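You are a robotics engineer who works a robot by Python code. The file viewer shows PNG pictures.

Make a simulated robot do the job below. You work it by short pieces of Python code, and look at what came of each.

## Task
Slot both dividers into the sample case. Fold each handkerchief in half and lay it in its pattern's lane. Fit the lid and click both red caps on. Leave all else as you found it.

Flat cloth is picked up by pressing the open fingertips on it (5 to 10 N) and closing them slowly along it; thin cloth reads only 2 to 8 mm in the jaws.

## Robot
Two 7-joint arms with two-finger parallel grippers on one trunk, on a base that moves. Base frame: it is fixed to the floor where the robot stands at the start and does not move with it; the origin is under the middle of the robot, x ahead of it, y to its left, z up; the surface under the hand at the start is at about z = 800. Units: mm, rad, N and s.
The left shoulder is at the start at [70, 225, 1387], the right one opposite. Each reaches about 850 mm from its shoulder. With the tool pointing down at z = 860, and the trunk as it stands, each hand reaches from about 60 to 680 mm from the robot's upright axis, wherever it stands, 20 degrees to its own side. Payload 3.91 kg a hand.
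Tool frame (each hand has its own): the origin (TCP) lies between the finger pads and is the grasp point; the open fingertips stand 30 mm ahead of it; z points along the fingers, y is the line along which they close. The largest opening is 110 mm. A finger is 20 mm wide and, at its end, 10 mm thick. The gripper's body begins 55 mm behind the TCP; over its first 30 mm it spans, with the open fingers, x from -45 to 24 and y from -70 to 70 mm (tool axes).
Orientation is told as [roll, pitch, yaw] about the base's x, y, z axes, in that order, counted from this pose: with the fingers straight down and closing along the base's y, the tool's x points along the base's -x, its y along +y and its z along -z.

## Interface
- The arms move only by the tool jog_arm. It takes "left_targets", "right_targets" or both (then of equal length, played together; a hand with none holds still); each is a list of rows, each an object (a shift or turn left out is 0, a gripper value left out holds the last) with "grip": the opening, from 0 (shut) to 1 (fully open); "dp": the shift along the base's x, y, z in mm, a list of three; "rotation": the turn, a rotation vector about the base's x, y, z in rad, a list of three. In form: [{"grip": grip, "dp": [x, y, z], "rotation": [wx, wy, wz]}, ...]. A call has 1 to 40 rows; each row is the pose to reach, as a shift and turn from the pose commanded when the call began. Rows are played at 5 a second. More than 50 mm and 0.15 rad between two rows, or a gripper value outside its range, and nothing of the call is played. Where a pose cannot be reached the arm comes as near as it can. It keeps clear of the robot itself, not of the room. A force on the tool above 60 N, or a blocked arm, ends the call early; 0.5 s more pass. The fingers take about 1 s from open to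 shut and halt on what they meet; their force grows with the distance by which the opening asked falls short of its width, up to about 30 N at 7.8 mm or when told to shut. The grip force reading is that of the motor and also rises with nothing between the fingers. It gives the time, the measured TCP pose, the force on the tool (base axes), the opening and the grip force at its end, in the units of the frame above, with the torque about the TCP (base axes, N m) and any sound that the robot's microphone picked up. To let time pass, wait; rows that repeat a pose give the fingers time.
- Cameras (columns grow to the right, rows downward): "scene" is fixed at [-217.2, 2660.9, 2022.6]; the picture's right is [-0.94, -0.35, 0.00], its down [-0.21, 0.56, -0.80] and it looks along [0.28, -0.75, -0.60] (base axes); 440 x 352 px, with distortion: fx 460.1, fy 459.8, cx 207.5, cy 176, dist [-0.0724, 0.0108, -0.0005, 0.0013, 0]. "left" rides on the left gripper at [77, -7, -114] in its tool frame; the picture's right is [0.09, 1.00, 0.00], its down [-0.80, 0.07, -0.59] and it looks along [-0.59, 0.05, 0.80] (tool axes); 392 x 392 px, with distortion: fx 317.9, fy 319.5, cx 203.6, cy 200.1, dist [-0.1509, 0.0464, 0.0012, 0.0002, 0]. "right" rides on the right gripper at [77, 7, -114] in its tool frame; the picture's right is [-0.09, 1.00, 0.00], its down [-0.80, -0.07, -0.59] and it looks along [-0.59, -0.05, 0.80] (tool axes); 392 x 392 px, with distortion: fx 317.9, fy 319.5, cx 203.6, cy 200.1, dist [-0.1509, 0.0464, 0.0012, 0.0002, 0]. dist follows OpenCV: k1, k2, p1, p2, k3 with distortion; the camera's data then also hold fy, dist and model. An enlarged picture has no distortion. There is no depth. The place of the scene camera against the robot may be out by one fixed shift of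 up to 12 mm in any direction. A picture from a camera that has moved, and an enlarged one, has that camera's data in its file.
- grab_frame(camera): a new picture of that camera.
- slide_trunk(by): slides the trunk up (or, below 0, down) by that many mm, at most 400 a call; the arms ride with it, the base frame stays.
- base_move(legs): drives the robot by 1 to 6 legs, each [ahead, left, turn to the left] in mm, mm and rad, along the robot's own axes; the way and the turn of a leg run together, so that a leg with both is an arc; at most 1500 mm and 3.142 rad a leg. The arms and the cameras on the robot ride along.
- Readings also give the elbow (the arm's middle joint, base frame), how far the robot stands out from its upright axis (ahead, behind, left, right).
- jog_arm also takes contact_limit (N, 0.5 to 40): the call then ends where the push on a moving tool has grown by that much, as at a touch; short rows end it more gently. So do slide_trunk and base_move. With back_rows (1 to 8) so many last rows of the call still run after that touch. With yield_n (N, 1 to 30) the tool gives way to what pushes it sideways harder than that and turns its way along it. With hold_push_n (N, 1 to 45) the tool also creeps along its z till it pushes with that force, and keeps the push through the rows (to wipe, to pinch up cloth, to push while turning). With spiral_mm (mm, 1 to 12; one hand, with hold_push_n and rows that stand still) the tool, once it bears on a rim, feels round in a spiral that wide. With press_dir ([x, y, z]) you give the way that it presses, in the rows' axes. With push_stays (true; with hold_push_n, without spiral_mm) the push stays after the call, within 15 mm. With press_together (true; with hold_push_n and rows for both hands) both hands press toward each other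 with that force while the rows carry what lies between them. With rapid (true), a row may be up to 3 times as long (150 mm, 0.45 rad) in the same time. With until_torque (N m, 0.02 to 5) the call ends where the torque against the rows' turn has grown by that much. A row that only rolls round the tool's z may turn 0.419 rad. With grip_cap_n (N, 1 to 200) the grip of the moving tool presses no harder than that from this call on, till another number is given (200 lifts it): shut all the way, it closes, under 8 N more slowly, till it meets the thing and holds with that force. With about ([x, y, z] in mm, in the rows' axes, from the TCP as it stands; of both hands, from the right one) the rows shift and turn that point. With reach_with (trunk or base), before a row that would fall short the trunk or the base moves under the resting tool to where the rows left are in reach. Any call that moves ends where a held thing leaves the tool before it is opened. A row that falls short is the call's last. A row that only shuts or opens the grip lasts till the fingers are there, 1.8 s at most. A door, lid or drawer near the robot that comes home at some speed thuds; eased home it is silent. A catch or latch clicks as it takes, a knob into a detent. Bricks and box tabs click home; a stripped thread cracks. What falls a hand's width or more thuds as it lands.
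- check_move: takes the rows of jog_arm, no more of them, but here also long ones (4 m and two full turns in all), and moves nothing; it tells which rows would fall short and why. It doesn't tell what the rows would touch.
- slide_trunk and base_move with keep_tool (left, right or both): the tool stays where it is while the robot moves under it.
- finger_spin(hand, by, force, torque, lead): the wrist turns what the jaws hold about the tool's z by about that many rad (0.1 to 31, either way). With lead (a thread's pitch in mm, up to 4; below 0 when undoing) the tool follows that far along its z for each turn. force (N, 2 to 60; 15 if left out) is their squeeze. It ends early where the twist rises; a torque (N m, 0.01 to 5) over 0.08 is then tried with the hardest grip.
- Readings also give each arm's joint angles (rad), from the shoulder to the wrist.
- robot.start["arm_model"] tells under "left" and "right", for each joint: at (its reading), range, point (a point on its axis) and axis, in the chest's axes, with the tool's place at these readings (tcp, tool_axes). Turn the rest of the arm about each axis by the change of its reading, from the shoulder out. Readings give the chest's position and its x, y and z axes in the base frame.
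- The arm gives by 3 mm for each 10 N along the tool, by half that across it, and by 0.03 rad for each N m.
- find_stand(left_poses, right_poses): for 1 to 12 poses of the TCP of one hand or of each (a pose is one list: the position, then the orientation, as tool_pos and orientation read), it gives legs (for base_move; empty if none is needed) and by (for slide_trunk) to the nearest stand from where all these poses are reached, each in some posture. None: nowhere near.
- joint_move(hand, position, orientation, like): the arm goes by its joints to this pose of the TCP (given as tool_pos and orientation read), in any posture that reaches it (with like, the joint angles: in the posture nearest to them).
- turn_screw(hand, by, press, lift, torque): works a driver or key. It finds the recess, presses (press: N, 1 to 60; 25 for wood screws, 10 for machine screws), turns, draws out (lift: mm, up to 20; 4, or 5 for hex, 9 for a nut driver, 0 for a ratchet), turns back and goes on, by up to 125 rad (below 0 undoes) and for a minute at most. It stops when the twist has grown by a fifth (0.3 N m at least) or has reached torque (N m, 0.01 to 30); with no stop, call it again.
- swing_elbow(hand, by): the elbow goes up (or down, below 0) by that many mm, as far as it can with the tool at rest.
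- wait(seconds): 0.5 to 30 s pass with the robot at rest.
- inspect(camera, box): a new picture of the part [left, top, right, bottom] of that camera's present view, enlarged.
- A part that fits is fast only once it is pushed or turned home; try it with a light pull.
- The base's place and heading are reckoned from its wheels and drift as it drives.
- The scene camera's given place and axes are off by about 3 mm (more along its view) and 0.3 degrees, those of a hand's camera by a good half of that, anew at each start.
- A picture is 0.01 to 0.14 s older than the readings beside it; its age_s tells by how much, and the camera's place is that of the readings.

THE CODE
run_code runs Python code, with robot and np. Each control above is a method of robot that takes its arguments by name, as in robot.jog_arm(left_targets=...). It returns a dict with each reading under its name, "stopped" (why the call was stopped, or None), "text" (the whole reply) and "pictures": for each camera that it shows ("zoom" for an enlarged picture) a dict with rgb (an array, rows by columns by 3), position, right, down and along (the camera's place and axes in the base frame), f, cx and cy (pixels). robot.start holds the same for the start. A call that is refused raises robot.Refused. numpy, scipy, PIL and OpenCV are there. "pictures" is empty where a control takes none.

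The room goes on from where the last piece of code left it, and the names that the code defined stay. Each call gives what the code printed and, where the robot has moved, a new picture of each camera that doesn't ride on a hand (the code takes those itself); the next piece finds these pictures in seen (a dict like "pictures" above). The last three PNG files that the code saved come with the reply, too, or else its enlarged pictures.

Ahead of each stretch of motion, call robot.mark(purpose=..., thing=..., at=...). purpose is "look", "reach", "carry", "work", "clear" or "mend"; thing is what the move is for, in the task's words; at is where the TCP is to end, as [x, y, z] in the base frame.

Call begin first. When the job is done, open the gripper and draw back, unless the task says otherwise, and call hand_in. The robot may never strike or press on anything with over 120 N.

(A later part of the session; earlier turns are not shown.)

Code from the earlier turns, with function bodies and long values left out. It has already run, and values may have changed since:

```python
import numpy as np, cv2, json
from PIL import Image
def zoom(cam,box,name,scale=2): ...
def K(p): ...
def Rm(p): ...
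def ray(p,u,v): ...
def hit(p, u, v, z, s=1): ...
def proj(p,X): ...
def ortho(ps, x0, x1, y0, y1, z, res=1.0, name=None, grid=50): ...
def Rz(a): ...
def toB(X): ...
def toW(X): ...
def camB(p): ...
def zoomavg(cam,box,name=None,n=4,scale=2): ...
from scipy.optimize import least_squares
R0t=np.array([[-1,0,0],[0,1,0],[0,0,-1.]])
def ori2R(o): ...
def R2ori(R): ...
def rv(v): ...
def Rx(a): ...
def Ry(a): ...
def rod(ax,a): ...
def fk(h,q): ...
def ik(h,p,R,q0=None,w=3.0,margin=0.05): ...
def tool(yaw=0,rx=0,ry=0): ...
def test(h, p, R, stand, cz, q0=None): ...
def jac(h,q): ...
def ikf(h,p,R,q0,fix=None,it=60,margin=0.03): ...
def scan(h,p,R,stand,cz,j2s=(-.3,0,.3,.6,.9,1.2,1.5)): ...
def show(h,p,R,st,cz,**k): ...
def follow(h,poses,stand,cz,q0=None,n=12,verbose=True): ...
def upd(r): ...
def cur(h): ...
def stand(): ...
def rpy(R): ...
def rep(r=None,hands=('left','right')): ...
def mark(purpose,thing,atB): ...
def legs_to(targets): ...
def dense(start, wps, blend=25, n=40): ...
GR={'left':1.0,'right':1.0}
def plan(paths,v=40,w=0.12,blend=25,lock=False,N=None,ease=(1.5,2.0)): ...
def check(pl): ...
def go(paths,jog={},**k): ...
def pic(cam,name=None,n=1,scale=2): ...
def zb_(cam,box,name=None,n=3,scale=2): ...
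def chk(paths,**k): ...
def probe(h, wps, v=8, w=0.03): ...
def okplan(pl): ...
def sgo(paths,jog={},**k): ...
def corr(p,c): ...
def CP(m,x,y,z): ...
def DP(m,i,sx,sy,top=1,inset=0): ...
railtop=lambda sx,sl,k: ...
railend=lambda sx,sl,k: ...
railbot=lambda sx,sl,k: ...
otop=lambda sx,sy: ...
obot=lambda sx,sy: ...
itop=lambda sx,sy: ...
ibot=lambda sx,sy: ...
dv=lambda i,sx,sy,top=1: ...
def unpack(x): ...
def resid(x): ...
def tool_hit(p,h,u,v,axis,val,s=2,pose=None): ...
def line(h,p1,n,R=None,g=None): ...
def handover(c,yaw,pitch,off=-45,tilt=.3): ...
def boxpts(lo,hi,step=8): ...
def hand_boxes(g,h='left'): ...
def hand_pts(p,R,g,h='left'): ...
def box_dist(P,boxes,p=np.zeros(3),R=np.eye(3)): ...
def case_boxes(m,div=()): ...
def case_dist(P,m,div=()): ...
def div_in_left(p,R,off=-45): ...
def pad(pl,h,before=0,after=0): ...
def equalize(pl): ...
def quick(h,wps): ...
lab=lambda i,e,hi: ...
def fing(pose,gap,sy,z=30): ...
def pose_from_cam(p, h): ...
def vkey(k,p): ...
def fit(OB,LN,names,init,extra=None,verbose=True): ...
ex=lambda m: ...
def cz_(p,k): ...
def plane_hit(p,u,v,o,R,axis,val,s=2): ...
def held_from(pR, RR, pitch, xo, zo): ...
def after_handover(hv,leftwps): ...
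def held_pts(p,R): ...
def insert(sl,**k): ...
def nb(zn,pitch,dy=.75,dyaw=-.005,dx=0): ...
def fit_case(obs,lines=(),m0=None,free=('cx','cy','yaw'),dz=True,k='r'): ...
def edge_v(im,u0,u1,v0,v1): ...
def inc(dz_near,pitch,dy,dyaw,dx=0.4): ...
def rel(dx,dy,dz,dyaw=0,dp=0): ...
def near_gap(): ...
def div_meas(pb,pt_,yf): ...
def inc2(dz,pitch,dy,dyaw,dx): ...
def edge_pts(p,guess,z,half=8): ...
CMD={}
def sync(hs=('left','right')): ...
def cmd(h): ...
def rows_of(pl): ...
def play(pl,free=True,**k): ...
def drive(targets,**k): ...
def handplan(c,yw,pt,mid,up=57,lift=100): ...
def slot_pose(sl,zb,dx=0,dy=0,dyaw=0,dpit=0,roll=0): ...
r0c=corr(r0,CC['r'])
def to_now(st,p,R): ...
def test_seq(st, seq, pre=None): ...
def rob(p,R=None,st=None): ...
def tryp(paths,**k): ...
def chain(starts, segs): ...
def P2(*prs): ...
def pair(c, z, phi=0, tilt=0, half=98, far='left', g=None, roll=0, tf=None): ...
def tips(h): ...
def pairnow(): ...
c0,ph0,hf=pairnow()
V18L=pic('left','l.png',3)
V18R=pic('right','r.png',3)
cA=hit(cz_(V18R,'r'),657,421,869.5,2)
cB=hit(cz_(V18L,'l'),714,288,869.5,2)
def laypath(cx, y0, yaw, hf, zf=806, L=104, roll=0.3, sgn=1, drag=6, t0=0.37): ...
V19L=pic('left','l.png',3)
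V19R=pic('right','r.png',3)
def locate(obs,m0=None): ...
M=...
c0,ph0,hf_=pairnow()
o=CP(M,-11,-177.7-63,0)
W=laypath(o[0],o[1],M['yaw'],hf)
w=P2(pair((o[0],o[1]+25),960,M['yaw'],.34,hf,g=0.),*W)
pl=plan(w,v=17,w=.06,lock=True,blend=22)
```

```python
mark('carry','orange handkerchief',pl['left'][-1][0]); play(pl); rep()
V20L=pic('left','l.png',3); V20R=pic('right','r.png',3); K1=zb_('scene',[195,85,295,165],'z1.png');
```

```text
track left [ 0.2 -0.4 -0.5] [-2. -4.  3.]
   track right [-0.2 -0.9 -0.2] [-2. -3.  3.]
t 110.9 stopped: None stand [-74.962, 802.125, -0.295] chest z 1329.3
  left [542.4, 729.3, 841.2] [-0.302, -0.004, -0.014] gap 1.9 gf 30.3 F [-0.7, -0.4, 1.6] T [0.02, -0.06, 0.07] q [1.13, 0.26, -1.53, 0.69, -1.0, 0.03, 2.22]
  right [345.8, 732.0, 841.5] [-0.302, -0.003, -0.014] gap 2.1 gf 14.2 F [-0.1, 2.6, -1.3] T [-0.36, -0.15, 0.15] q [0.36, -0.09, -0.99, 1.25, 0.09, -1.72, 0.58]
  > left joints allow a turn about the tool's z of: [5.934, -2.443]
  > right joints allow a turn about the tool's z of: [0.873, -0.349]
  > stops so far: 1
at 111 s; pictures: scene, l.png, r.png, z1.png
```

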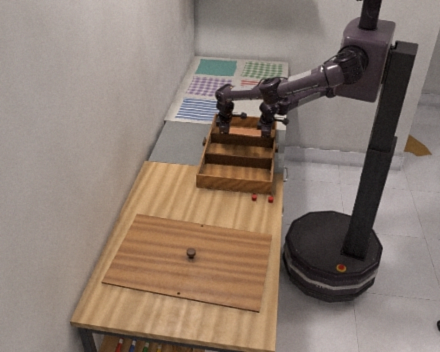

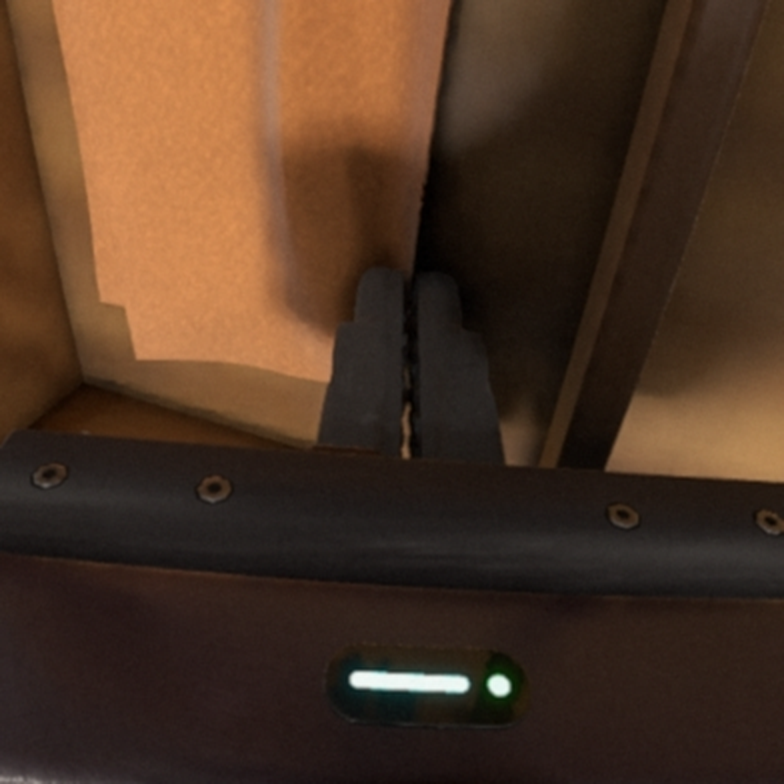

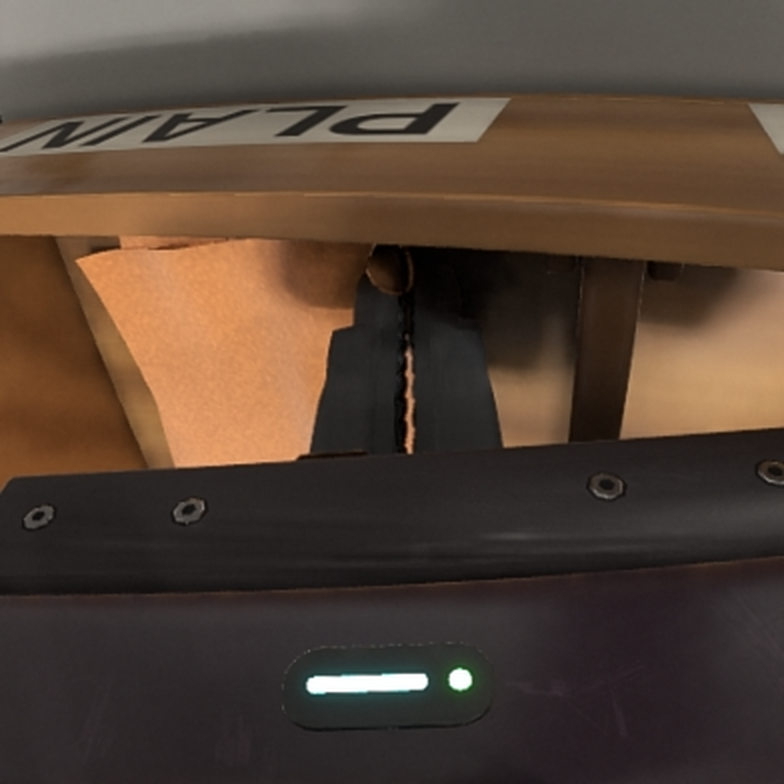

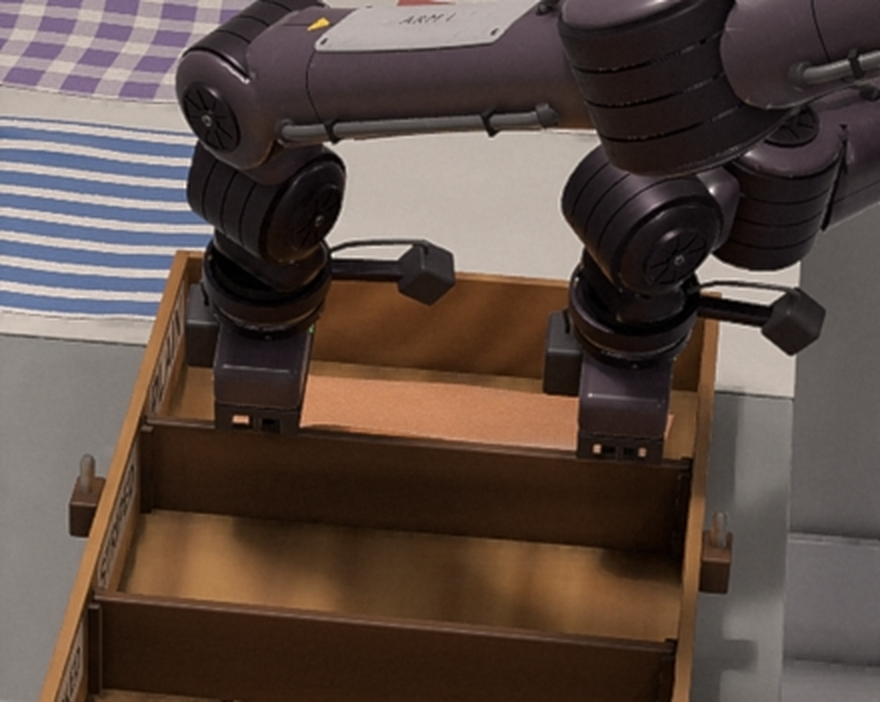

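```python
def inC(P): return Rz(M['yaw']).T@(np.array(P)-[M['cx'],M['cy'],800])
l=cz_(V20L,'l'); r_=cz_(V20R,'r')
print('far corners',inC(hit(l,137,359,809,2)),inC(hit(l,100,302,807.5,2)),'edge',inC(hit(l,55,0,807.5,2)),'floor corner',inC(hit(l,84,381,806.3,2)))
print('near corners',inC(hit(r_,75,259,809,2)),inC(hit(r_,120,236,807.5,2)),inC(hit(r_,175,466,808,2)))
print(inC(tips('left')),inC(tips('right')))
zb_('right',[20,100,220,240],'z1.png');
```

```text
far corners [ 130.88 -230.81    9.  ] [ 112.57 -243.78    7.5 ] edge [  22.15 -241.26    7.5 ] floor corner [ 150.66 -261.07    6.3 ]
near corners [-116.87 -252.65    9.  ] [-124.34 -231.65    7.5 ] [ -27.27 -245.1     8.  ]
[  87.41 -137.14   12.56] [-109.15 -137.68   12.86]
at 111 s; pictures: z1.png
```

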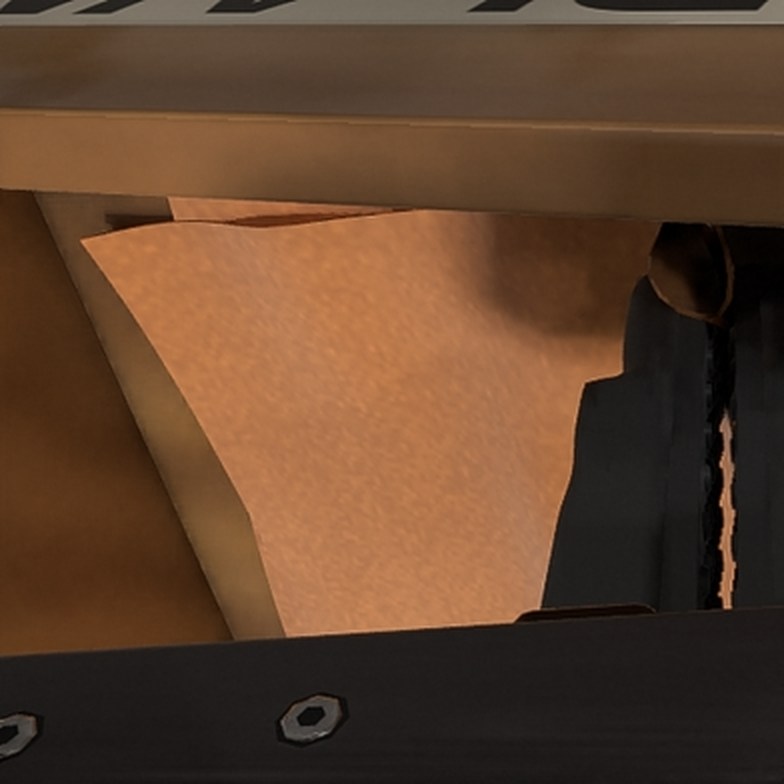

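```python
def release_plan(up=150,g=.15,tilt=.3,shift=(0,0)):
    pl={}; w={}
    for h in ('left','right'):
        p,R=CMD[h]; z=R[:,2]; t=p+30*z; yaw=M['yaw']; tl=tilt*(.7 if h=='left' else 1)
        R2=Rz(yaw)@Ry(-tl)@R0t; t2=np.array([t[0]+shift[0],t[1]+shift[1],800+up])
        w[h]=[(p-30*z,R,g),(p-62*z+[0,-2,0],Rz(yaw)@Rx(np.sign(rpy(R)[0])*.22)@Ry(-tl*.4)@R0t,g),(t2-30*R2[:,2],R2,.4)]
    G0=dict(GR); GR.update(left=g,right=g); pl=plan(w,v=22,lock=True,blend=20); GR.update(G0)
    for h in pl: pl[h]=[CMD[h]+(g,)]+pl[h]
    return pl
pl=release_plan(up=140,shift=(0,-25)); print(okplan(pl),len(pl['left']))
for h in pl: print(np.round([case_dist(hand_pts(*x,h),M,(-1,1)) for x in pl[h]]))
assert okplan(pl)
mark('clear','orange handkerchief',pl['left'][-1][0]); play(pl); rep()
V21L=pic('left','l.png',3); V21R=pic('right','r.png',3); K1=zb_('scene',[195,85,295,165],'z1.png');
```

```text
True 10
[ 0.  5.  4.  5.  9. 25. 43. 61. 75. 80.]
[ 0.  5.  5.  5.  9. 25. 43. 61. 72. 75.]
   track left [-0.3 -1.4  0.2] [ 0.  1. -2.]
   track right [ 0.1 -0.2 -0.1] [ 4.  2. -4.]
t 115.3 stopped: None stand [-74.962, 802.125, -0.293] chest z 1328.3
  left [535.7, 694.3, 969.5] [0.0, -0.209, -0.019] gap 42.9 gf 0.1 F [0.2, 1.6, 0.9] T [-0.36, -0.09, -0.05] q [1.37, 0.2, -1.55, 0.99, -1.34, -0.34, 2.6]
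  right [337.1, 698.5, 968.6] [0.004, -0.298, -0.022] gap 45.1 gf 0.1 F [-1.4, 0.6, -3.0] T [-0.18, -0.4, -0.17] q [0.13, 0.09, -0.76, 1.93, 0.08, -1.7, 0.42]
  > left joints allow a turn about the tool's z of: [6.109, -0.524]
  > right joints allow a turn about the tool's z of: [3.316, -0.175]
  > stops so far: 1
at 115 s; pictures: scene, l.png, r.png, z1.png
```

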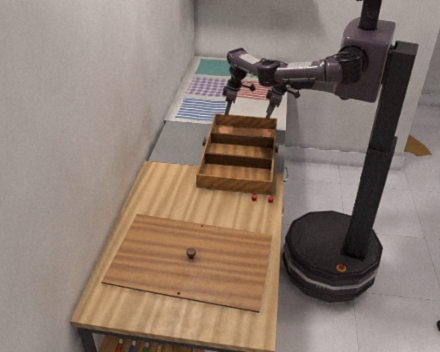

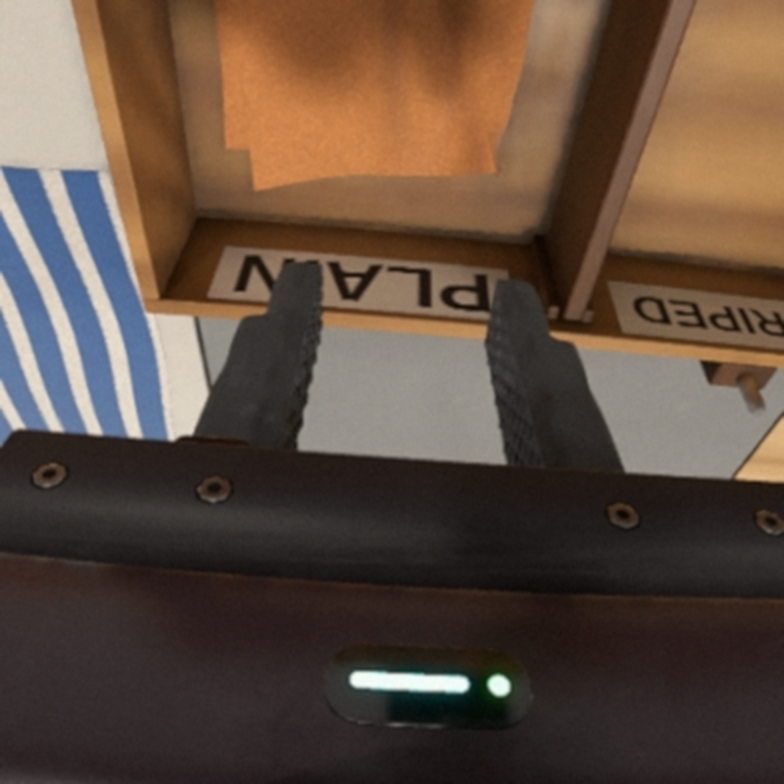

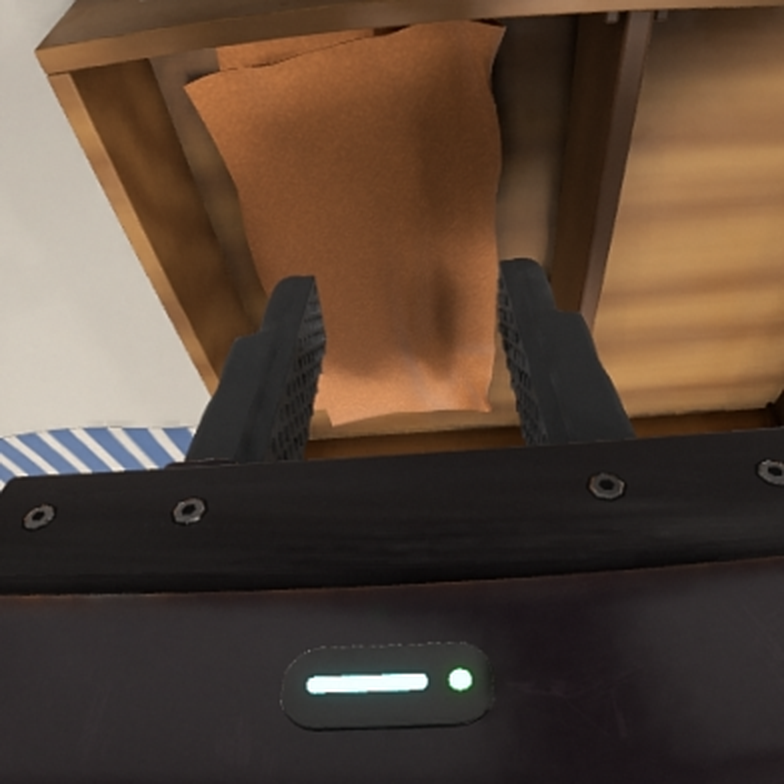

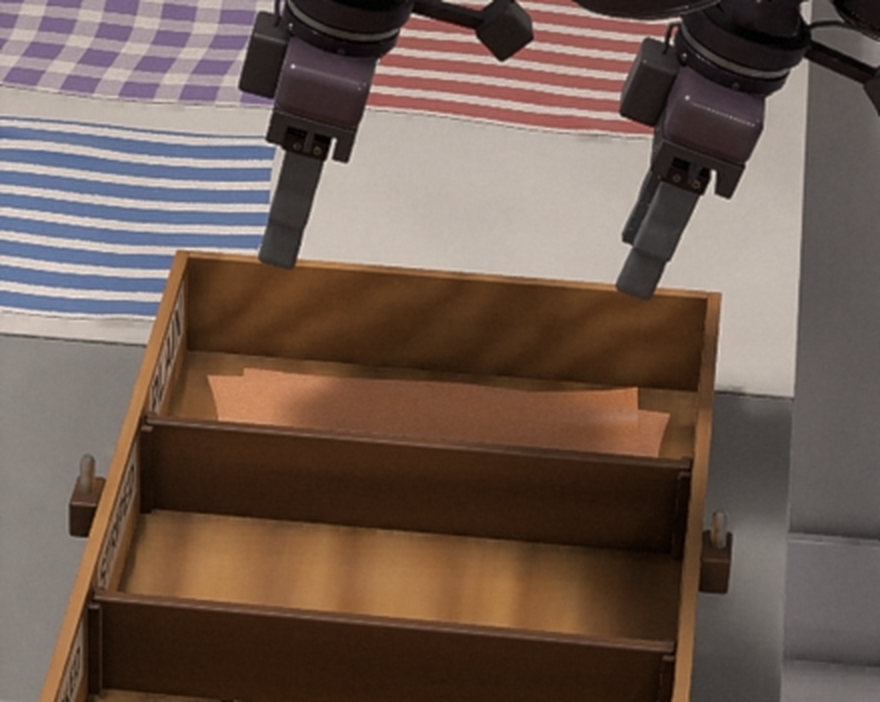

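```python
def lane_view(lane,L,R,z=808,name='o1.png'):
    c=CP(M,0,lane*177.7,0)
    a=ortho([cz_(R,'r')],c[0]-170,c[0]+170,c[1]-110,c[1]+110,z,.5,'t1.png',20); b=ortho([cz_(L,'l')],c[0]-170,c[0]+170,c[1]-110,c[1]+110,z,.5,'t2.png',20)
    Image.fromarray(np.hstack([np.array(Image.open('t1.png')),np.array(Image.open('t2.png'))])).save(name)
    import os; os.remove('t1.png'); os.remove('t2.png')
lane_view(-1,V21L,V21R)
# outline of the green cloth at the start, seen by the right hand
ortho([r0c],250,600,-320,60,801,.5,'o2.png',20)
CL1=zb_('scene',[185,55,300,125],n=6)
ortho([cz_(CL1,'s')],230,880,-320,620,801,.9,'o3.png',50)
```

```text
at 115 s; pictures: o1.png, o2.png, o3.png
```

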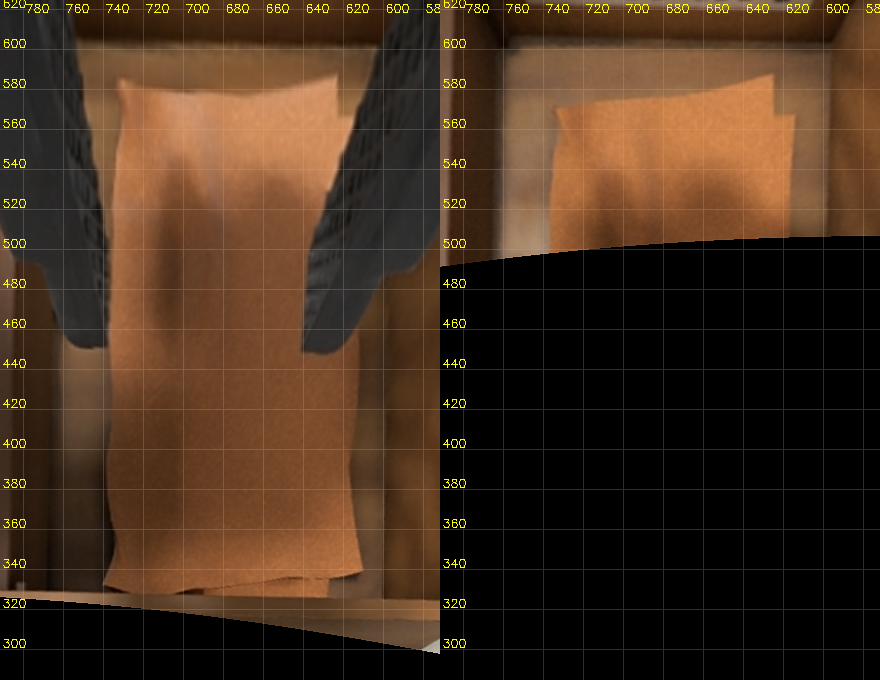

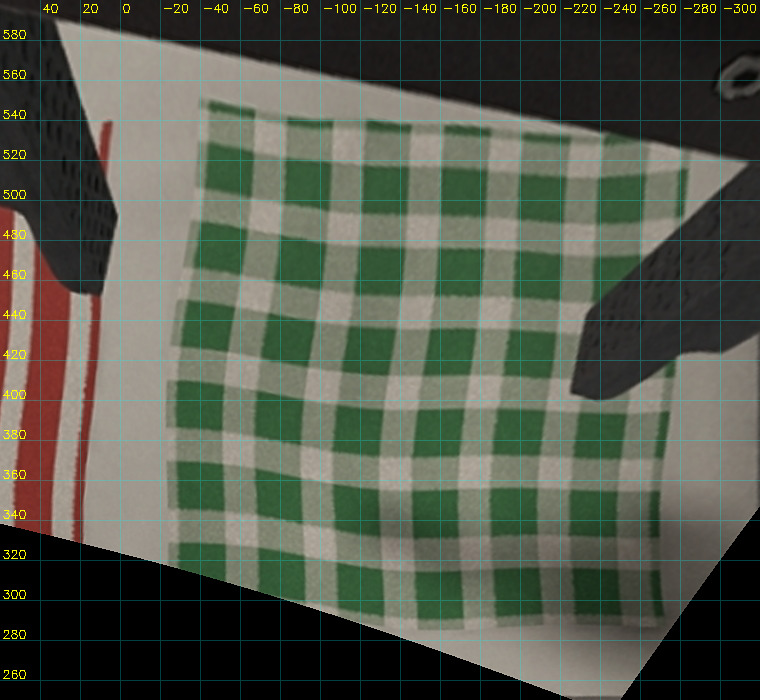

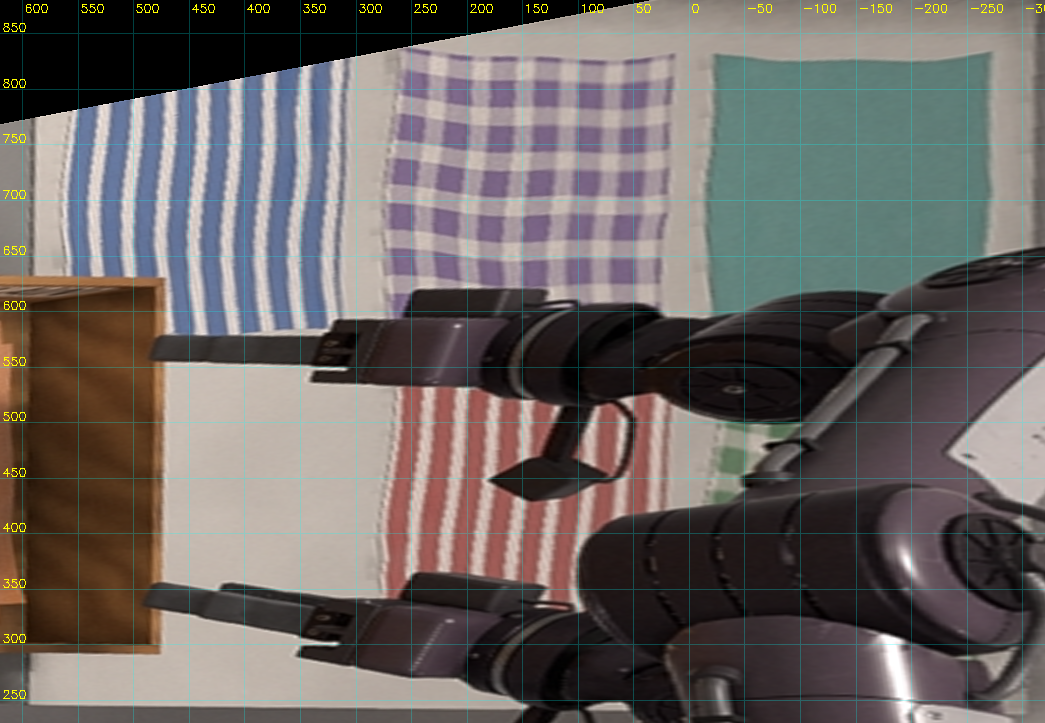

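```python
CR=np.array([408,140.])
mark('reach','red striped handkerchief',(506,140,831))
r=drive([(-28,338,-.3)]); rep()
w=P2(pair(CR-[18,0],885,-.04,.16,g=.4))
sgo(w,v=32,lock=True); rep()
VL=pic('left','l.png',3); VR=pic('right','r.png',3)
```

```text
t 118.2 stopped: None stand [-22.35, 336.367, -0.295] chest z 1328.3
  left [582.1, 229.2, 970.0] [-0.002, -0.209, -0.023] gap 42.9 gf 0.0 F [-1.8, -0.9, 1.2] T [0.05, -0.37, 0.18] q [1.37, 0.2, -1.55, 0.99, -1.34, -0.34, 2.6]
  right [383.6, 234.2, 968.7] [0.002, -0.3, -0.026] gap 45.1 gf 0.2 F [-1.1, 0.8, -2.4] T [-0.2, -0.56, 0.0] q [0.13, 0.09, -0.76, 1.93, 0.08, -1.7, 0.42]
  > stops so far: 1
   track left [ 0.3 -1.2 -0.4] [ 3. -0.  3.]
   track right [-0.  -1.9 -0.4] [-0. -1.  2.]
t 120.8 stopped: None stand [-22.41, 336.073, -0.295] chest z 1328.3
  left [484.8, 135.1, 914.4] [0.003, -0.112, -0.038] gap 42.9 gf 0.1 F [-0.5, 0.5, 1.4] T [-0.22, -0.09, 0.17] q [1.25, -0.09, -1.55, 0.81, -1.33, -0.37, 2.69]
  right [287.3, 142.2, 914.2] [0.0, -0.161, -0.038] gap 45.1 gf 0.0 F [0.2, 0.1, -2.3] T [0.12, -0.08, -0.1] q [-0.25, 0.19, -0.48, 2.12, 0.07, -1.65, 0.18]
  > left joints allow a turn about the tool's z of: [6.283, -1.396]
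  > right joints allow a turn about the tool's z of: [3.491, -0.349]
  > stops so far: 1
at 121 s; pictures: scene, l.png, r.png
```

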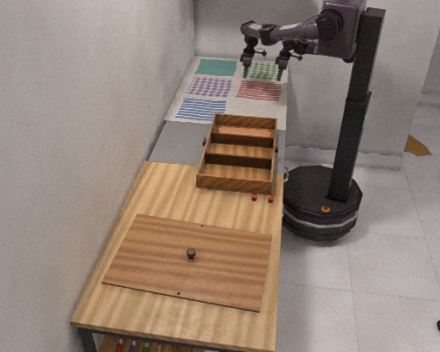

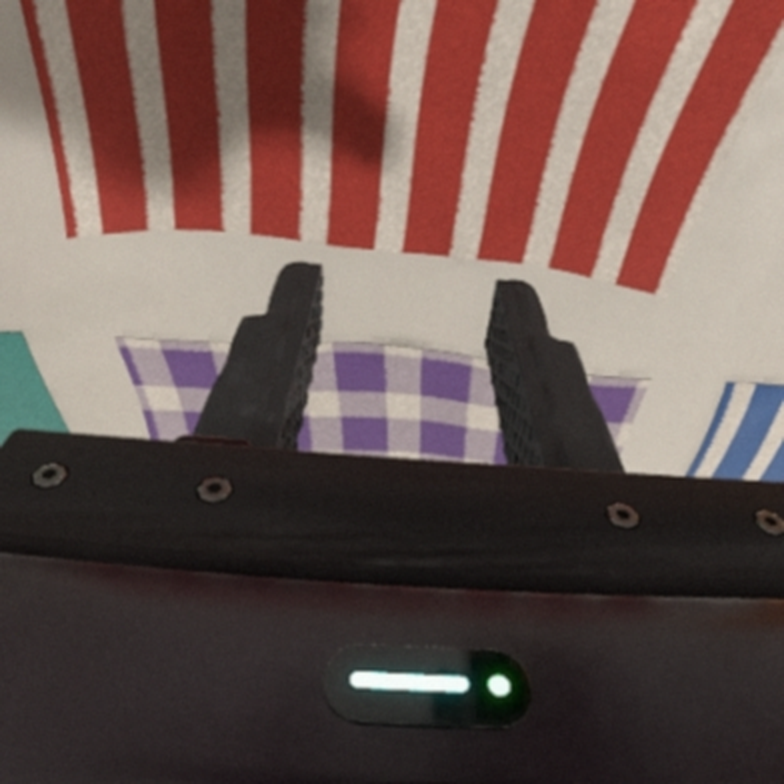

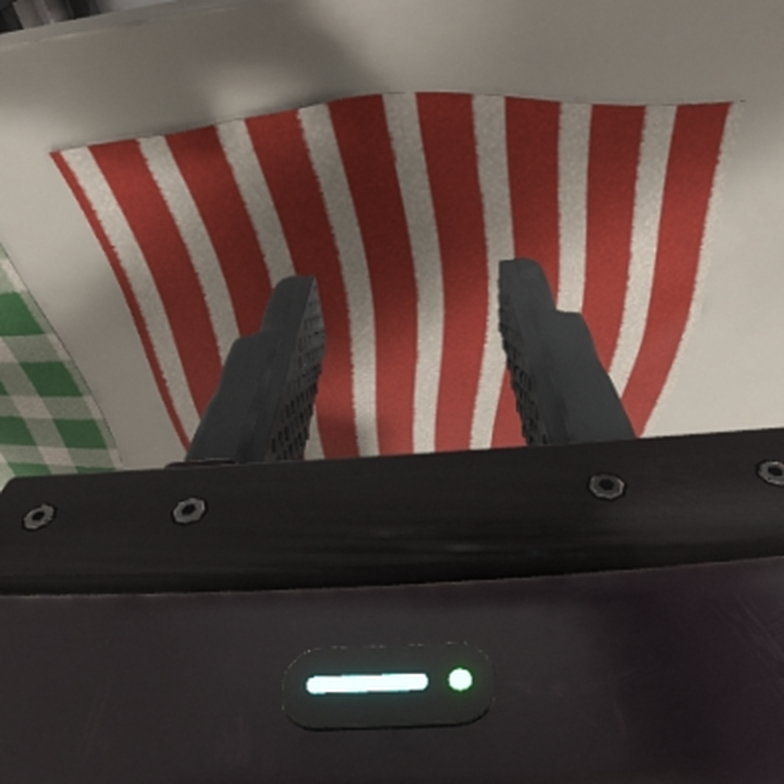

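```python
def pinch_points(cA,cB,half=98,bias=1.5):
    # cA: the two corners at the left hand's end, cB at the right hand's end
    a=(cA[0]+cA[1])/2; b=(cB[0]+cB[1])/2; d=(a-b)[:2]; L=np.linalg.norm(d); d/=L
    e=((cA[1]-cA[0])+(cB[1]-cB[0]))[:2]; e/=np.linalg.norm(e)
    ph1=np.arctan2(d[1],d[0]); n=np.array([e[1],-e[0]]); n*=np.sign(n@d); ph2=np.arctan2(n[1],n[0])
    print('corners',np.round(cA+cB)[:,:2].tolist(),'len %.0f widths %.0f %.0f'%(L,np.linalg.norm(cA[1]-cA[0]),np.linalg.norm(cB[1]-cB[0])),'angles %.3f %.3f'%(ph1,ph2))
    return (a+b)[:2]/2,.65*ph1+.35*ph2
l=cz_(VL,'l'); r_=cz_(VR,'r')
cen,ph=pinch_points([hit(l,67,238,801.5,2),hit(l,666,294,801.5,2)],[hit(r_,50,153,801.5,2),hit(r_,744,101,801.5,2)])
cen=cen+[-5,1.5]; print(cen,ph)
def descend(cen,ph,thing,half=98,**k):
    w=P2(pair(cen,822,ph,.02,half,g=.4),pair(cen,800.3,ph,0,half,g=.4))
    pl=plan(w,v=16,lock=True,blend=12,ease=(1.5,3.5)); assert okplan(pl)
    mark('reach',thing,pl['left'][-1][0]); play(pl,free=False); rep()
def pinch(thing,n=4):
    c={h:CMD[h] for h in CMD}
    pl={h:[c[h]+(.4,)]*n+[c[h]+(0.,)] for h in c}
    mark('work',thing,c['left'][0]); r=play(pl,hold_push_n=7); rep()
descend(cen,ph,'red striped handkerchief')
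pinch('red striped handkerchief')
VL=pic('left','l.png',3); VR=pic('right','r.png',3); zb_('scene',[225,70,295,115],'z1.png');
```

```text
corners [[517.0, -0.0], [530.0, 245.0], [266.0, 15.0], [280.0, 262.0]] len 251 widths 246 247 angles -0.063 -0.055
[393.1  131.77] -0.06031284871603651
   track left [ 0.7 -1.   1. ] [-0. -4. -2.]
   track right [ 0.2 -0.4  1.1] [-0. -2. -2.]
t 125.0 stopped: None stand [-22.41, 336.073, -0.295] chest z 1329.0
  left [491.6, 124.9, 831.3] [0.0, -0.004, -0.063] gap 42.9 gf 0.0 F [-1.4, -0.2, 4.8] T [-0.1, -0.05, 0.14] q [0.86, -0.26, -0.6, 0.42, -0.78, -1.15, 1.55]
  right [295.5, 137.3, 831.4] [0.0, -0.002, -0.063] gap 44.2 gf 0.0 F [-1.0, -1.6, -0.8] T [0.13, -0.33, 0.03] q [-0.18, 0.09, -0.43, 1.8, 0.07, -1.6, 0.13]
  > left joints allow a turn about the tool's z of: [0.873, -0.524]
  > right joints allow a turn about the tool's z of: [3.84, -4.189]
  > stops so far: 1
t 128.4 stopped: None stand [-22.41, 336.073, -0.295] chest z 1329.1
  left [490.7, 124.8, 831.2] [-0.002, -0.004, -0.064] gap 2.0 gf 30.1 F [-2.4, 0.3, 6.8] T [-0.12, -0.19, 0.11] q [0.86, -0.26, -0.6, 0.42, -0.77, -1.15, 1.55]
  right [296.2, 137.0, 831.3] [-0.0, -0.002, -0.064] gap 7.3 gf 20.0 F [1.0, -0.8, 6.9] T [-0.14, -0.17, -0.07] q [-0.18, 0.09, -0.42, 1.8, 0.07, -1.6, 0.13]
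  > left joints allow a turn about the tool's z of: [0.873, -0.524]
  > right joints allow a turn about the tool's z of: [3.84, -4.189]
  > stops so far: 1
at 129 s; pictures: scene, l.png, r.png, z1.png
```

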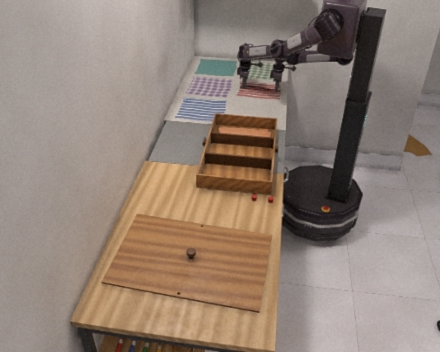

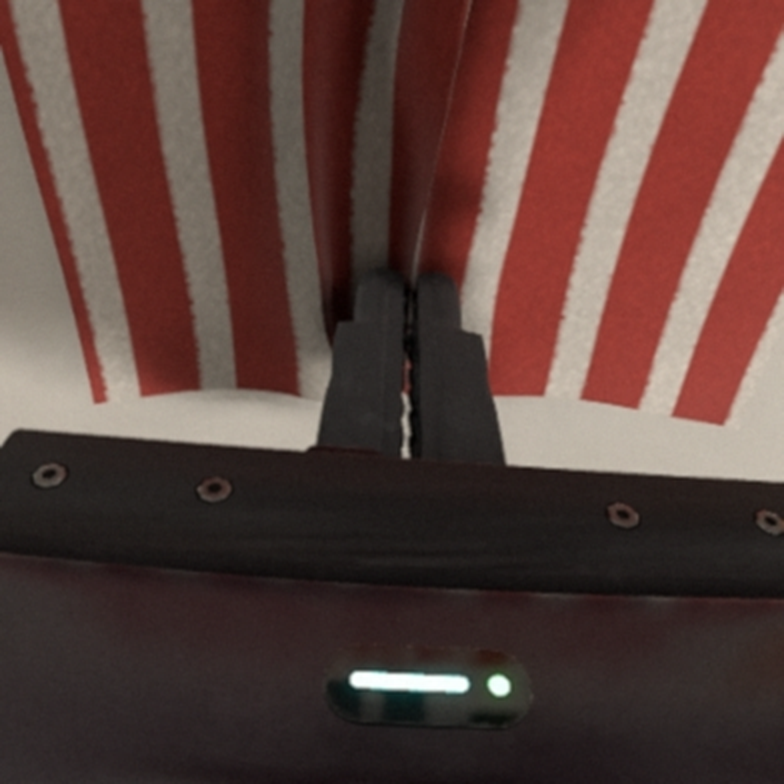

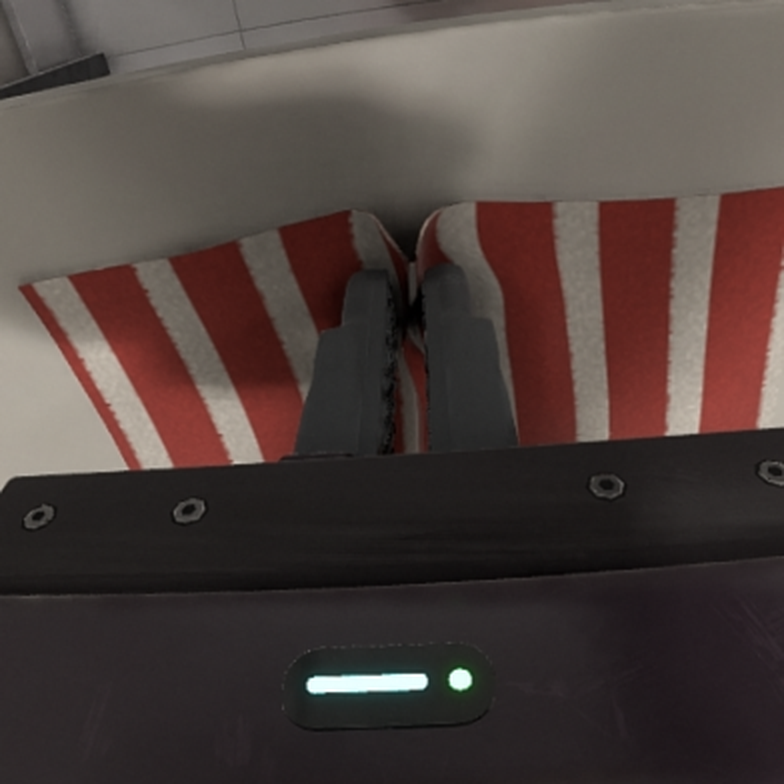

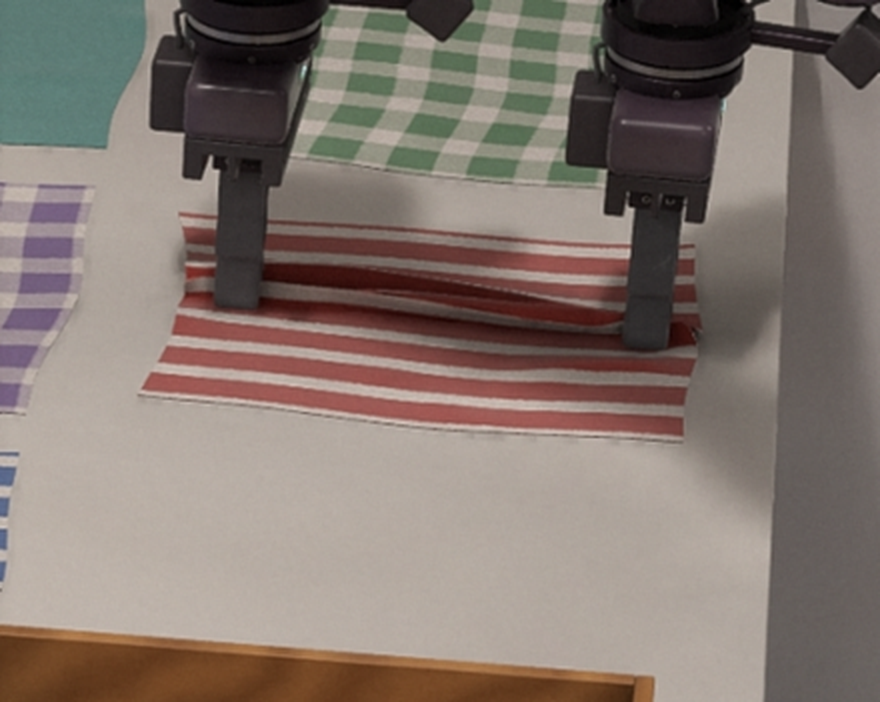

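```python
zb_('right',[150,90,260,200],'z2.png'); zb_('left',[140,70,280,210],'z3.png'); zb_('scene',[235,80,285,105],'z1.png');
```

```text
at 129 s; pictures: z2.png, z3.png, z1.png
```

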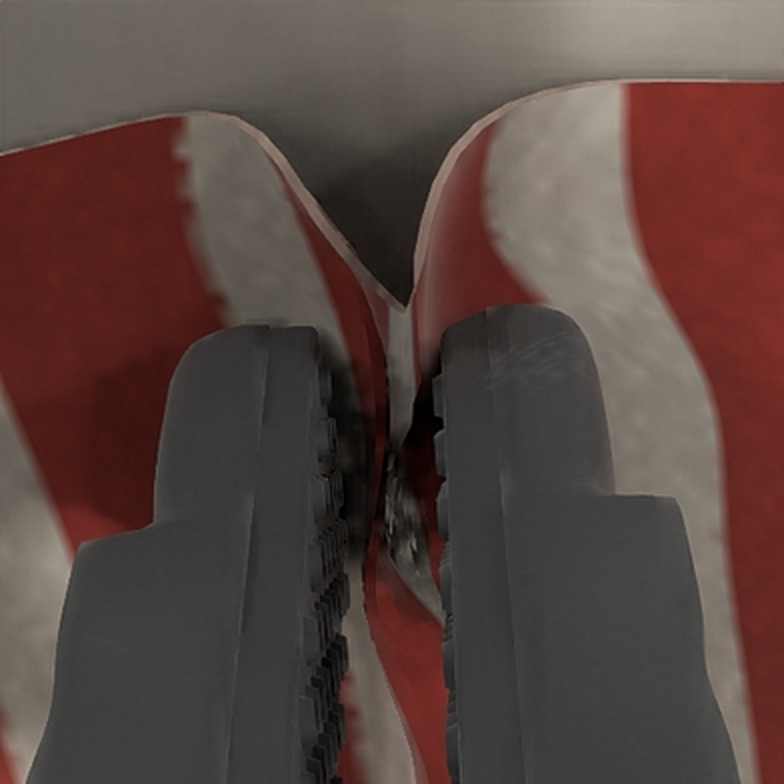

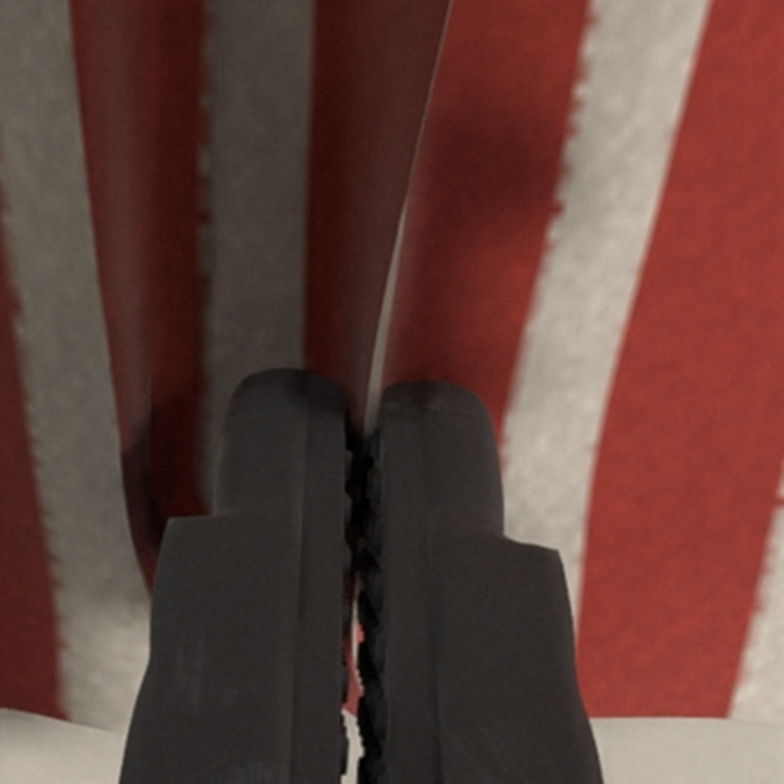

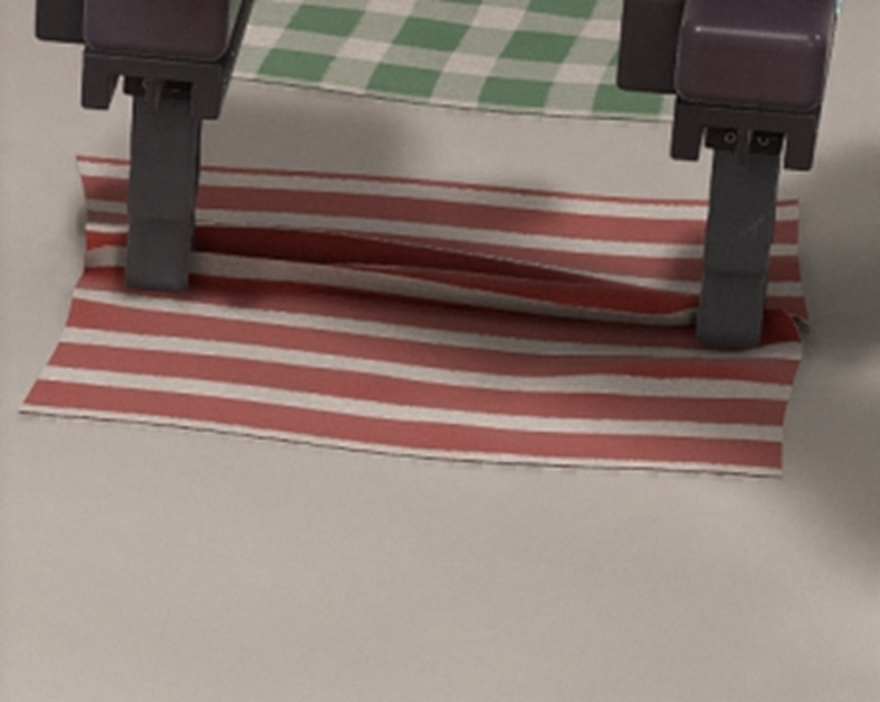

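```python
def lift(thing,half=98,rel=(519,-185)):
    c0,ph0,_=pairnow(); s=stand()
    for h in CMD: CMD[h]=(cur(h)[0]-[0,0,2.0],cur(h)[1])
    e=np.array([s[0],s[1],0])+Rz(s[2]+.3)@[rel[0],rel[1],0]; phE=s[2]+.3-.014
    w=P2(pair(c0[:2]+[3,0],862,ph0,.15,half,g=0.),pair(c0[:2]*.75+e[:2]*.25,925,(ph0+phE)/2,.3,half,g=0.),pair(e,986,phE,.38,half,g=0.))
    pl=plan(w,v=22,lock=True,ease=(2.5,2.5)); assert okplan(pl)
    mark('work',thing,w['left'][-1][0]); play(pl); rep()
lift('red striped handkerchief')
VL=pic('left','l.png',3); VR=pic('right','r.png',3); zb_('scene',[205,50,295,115],'z1.png');
```

```text
track left [-0.1  1.  -0. ] [0. 6. 4.]
   track right [ 0.1  0.2 -2.4] [4. 3. 0.]
t 131.9 stopped: None stand [-22.41, 336.073, -0.295] chest z 1328.1
  left [587.6, 154.1, 1014.9] [0.0, -0.26, -0.005] gap 2.0 gf 30.0 F [-6.7, -0.0, -0.5] T [-0.12, -0.47, -0.1] q [0.93, -0.17, -0.34, 0.84, -1.13, -1.56, 1.78]
  right [388.6, 155.0, 1011.5] [0.004, -0.377, -0.01] gap 7.2 gf 19.4 F [2.7, 0.5, -3.4] T [-0.16, -0.5, -0.1] q [0.01, -0.0, -0.41, 2.08, -0.25, -1.72, 0.36]
  > left joints allow a turn about the tool's z of: [6.283, -2.967]
  > right joints allow a turn about the tool's z of: [3.491, 0.0]
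  > stops so far: 1
at 132 s; pictures: scene, l.png, r.png, z1.png
```

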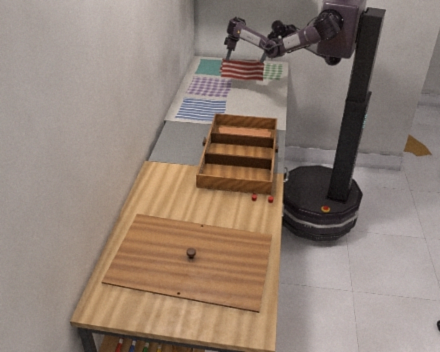

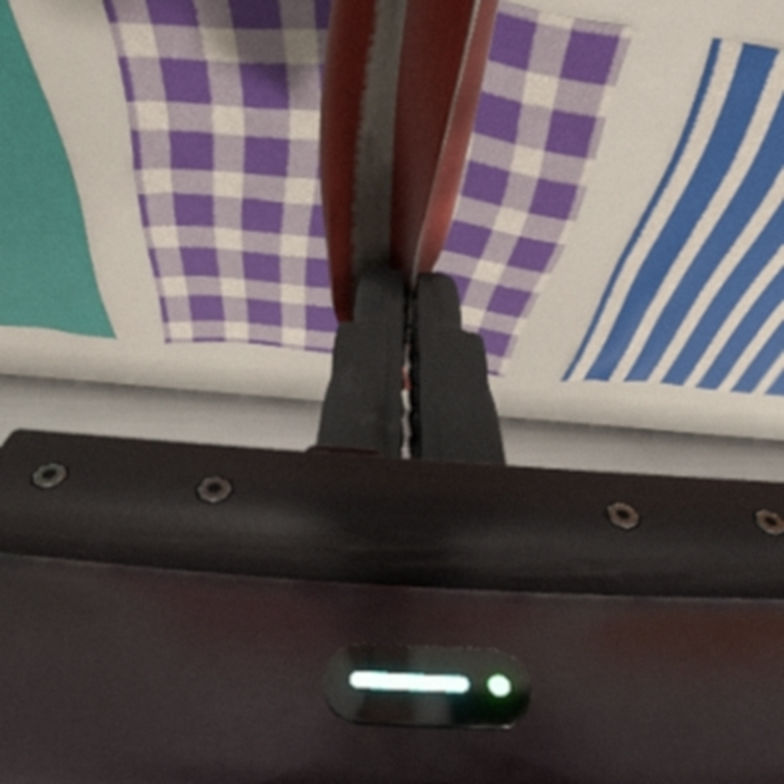

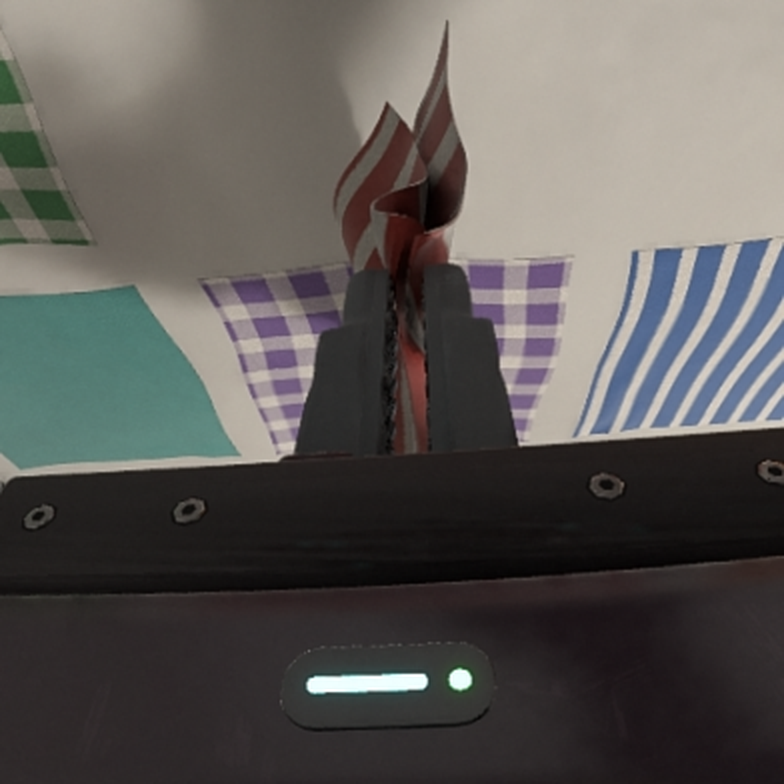

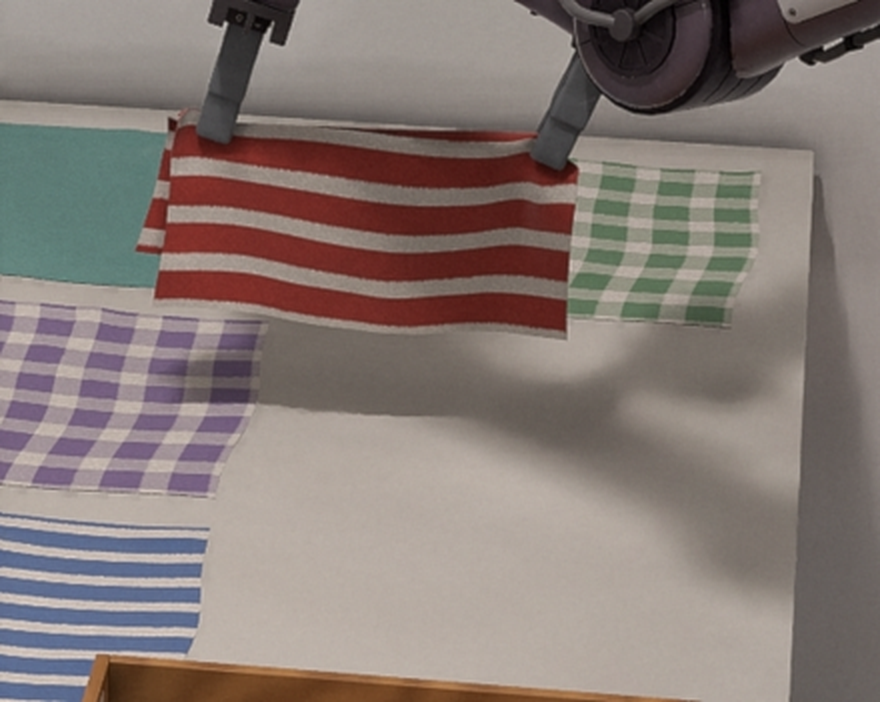

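```python
mark('carry','red striped handkerchief',(540,790,1013))
r=drive([(-78,620,-.3),(-72,975,-.3)]); rep()
VL=pic('left','l.png',3); VR=pic('right','r.png',3); K1=zb_('scene',[195,85,295,165],'z1.png');
```

```text
t 136.5 stopped: None stand [-80.366, 974.273, -0.302] chest z 1328.1
  left [530.3, 791.5, 1014.2] [0.003, -0.26, -0.007] gap 2.0 gf 29.5 F [-4.8, 1.3, 1.0] T [-0.15, 0.06, -0.03] q [0.93, -0.17, -0.34, 0.84, -1.13, -1.55, 1.78]
  right [331.2, 792.6, 1011.3] [0.002, -0.381, -0.01] gap 7.2 gf 19.3 F [3.7, 0.3, -3.4] T [-0.15, -0.29, -0.1] q [0.02, 0.0, -0.41, 2.08, -0.25, -1.72, 0.36]
  > stops so far: 1
at 138 s; pictures: scene, l.png, r.png, z1.png
```

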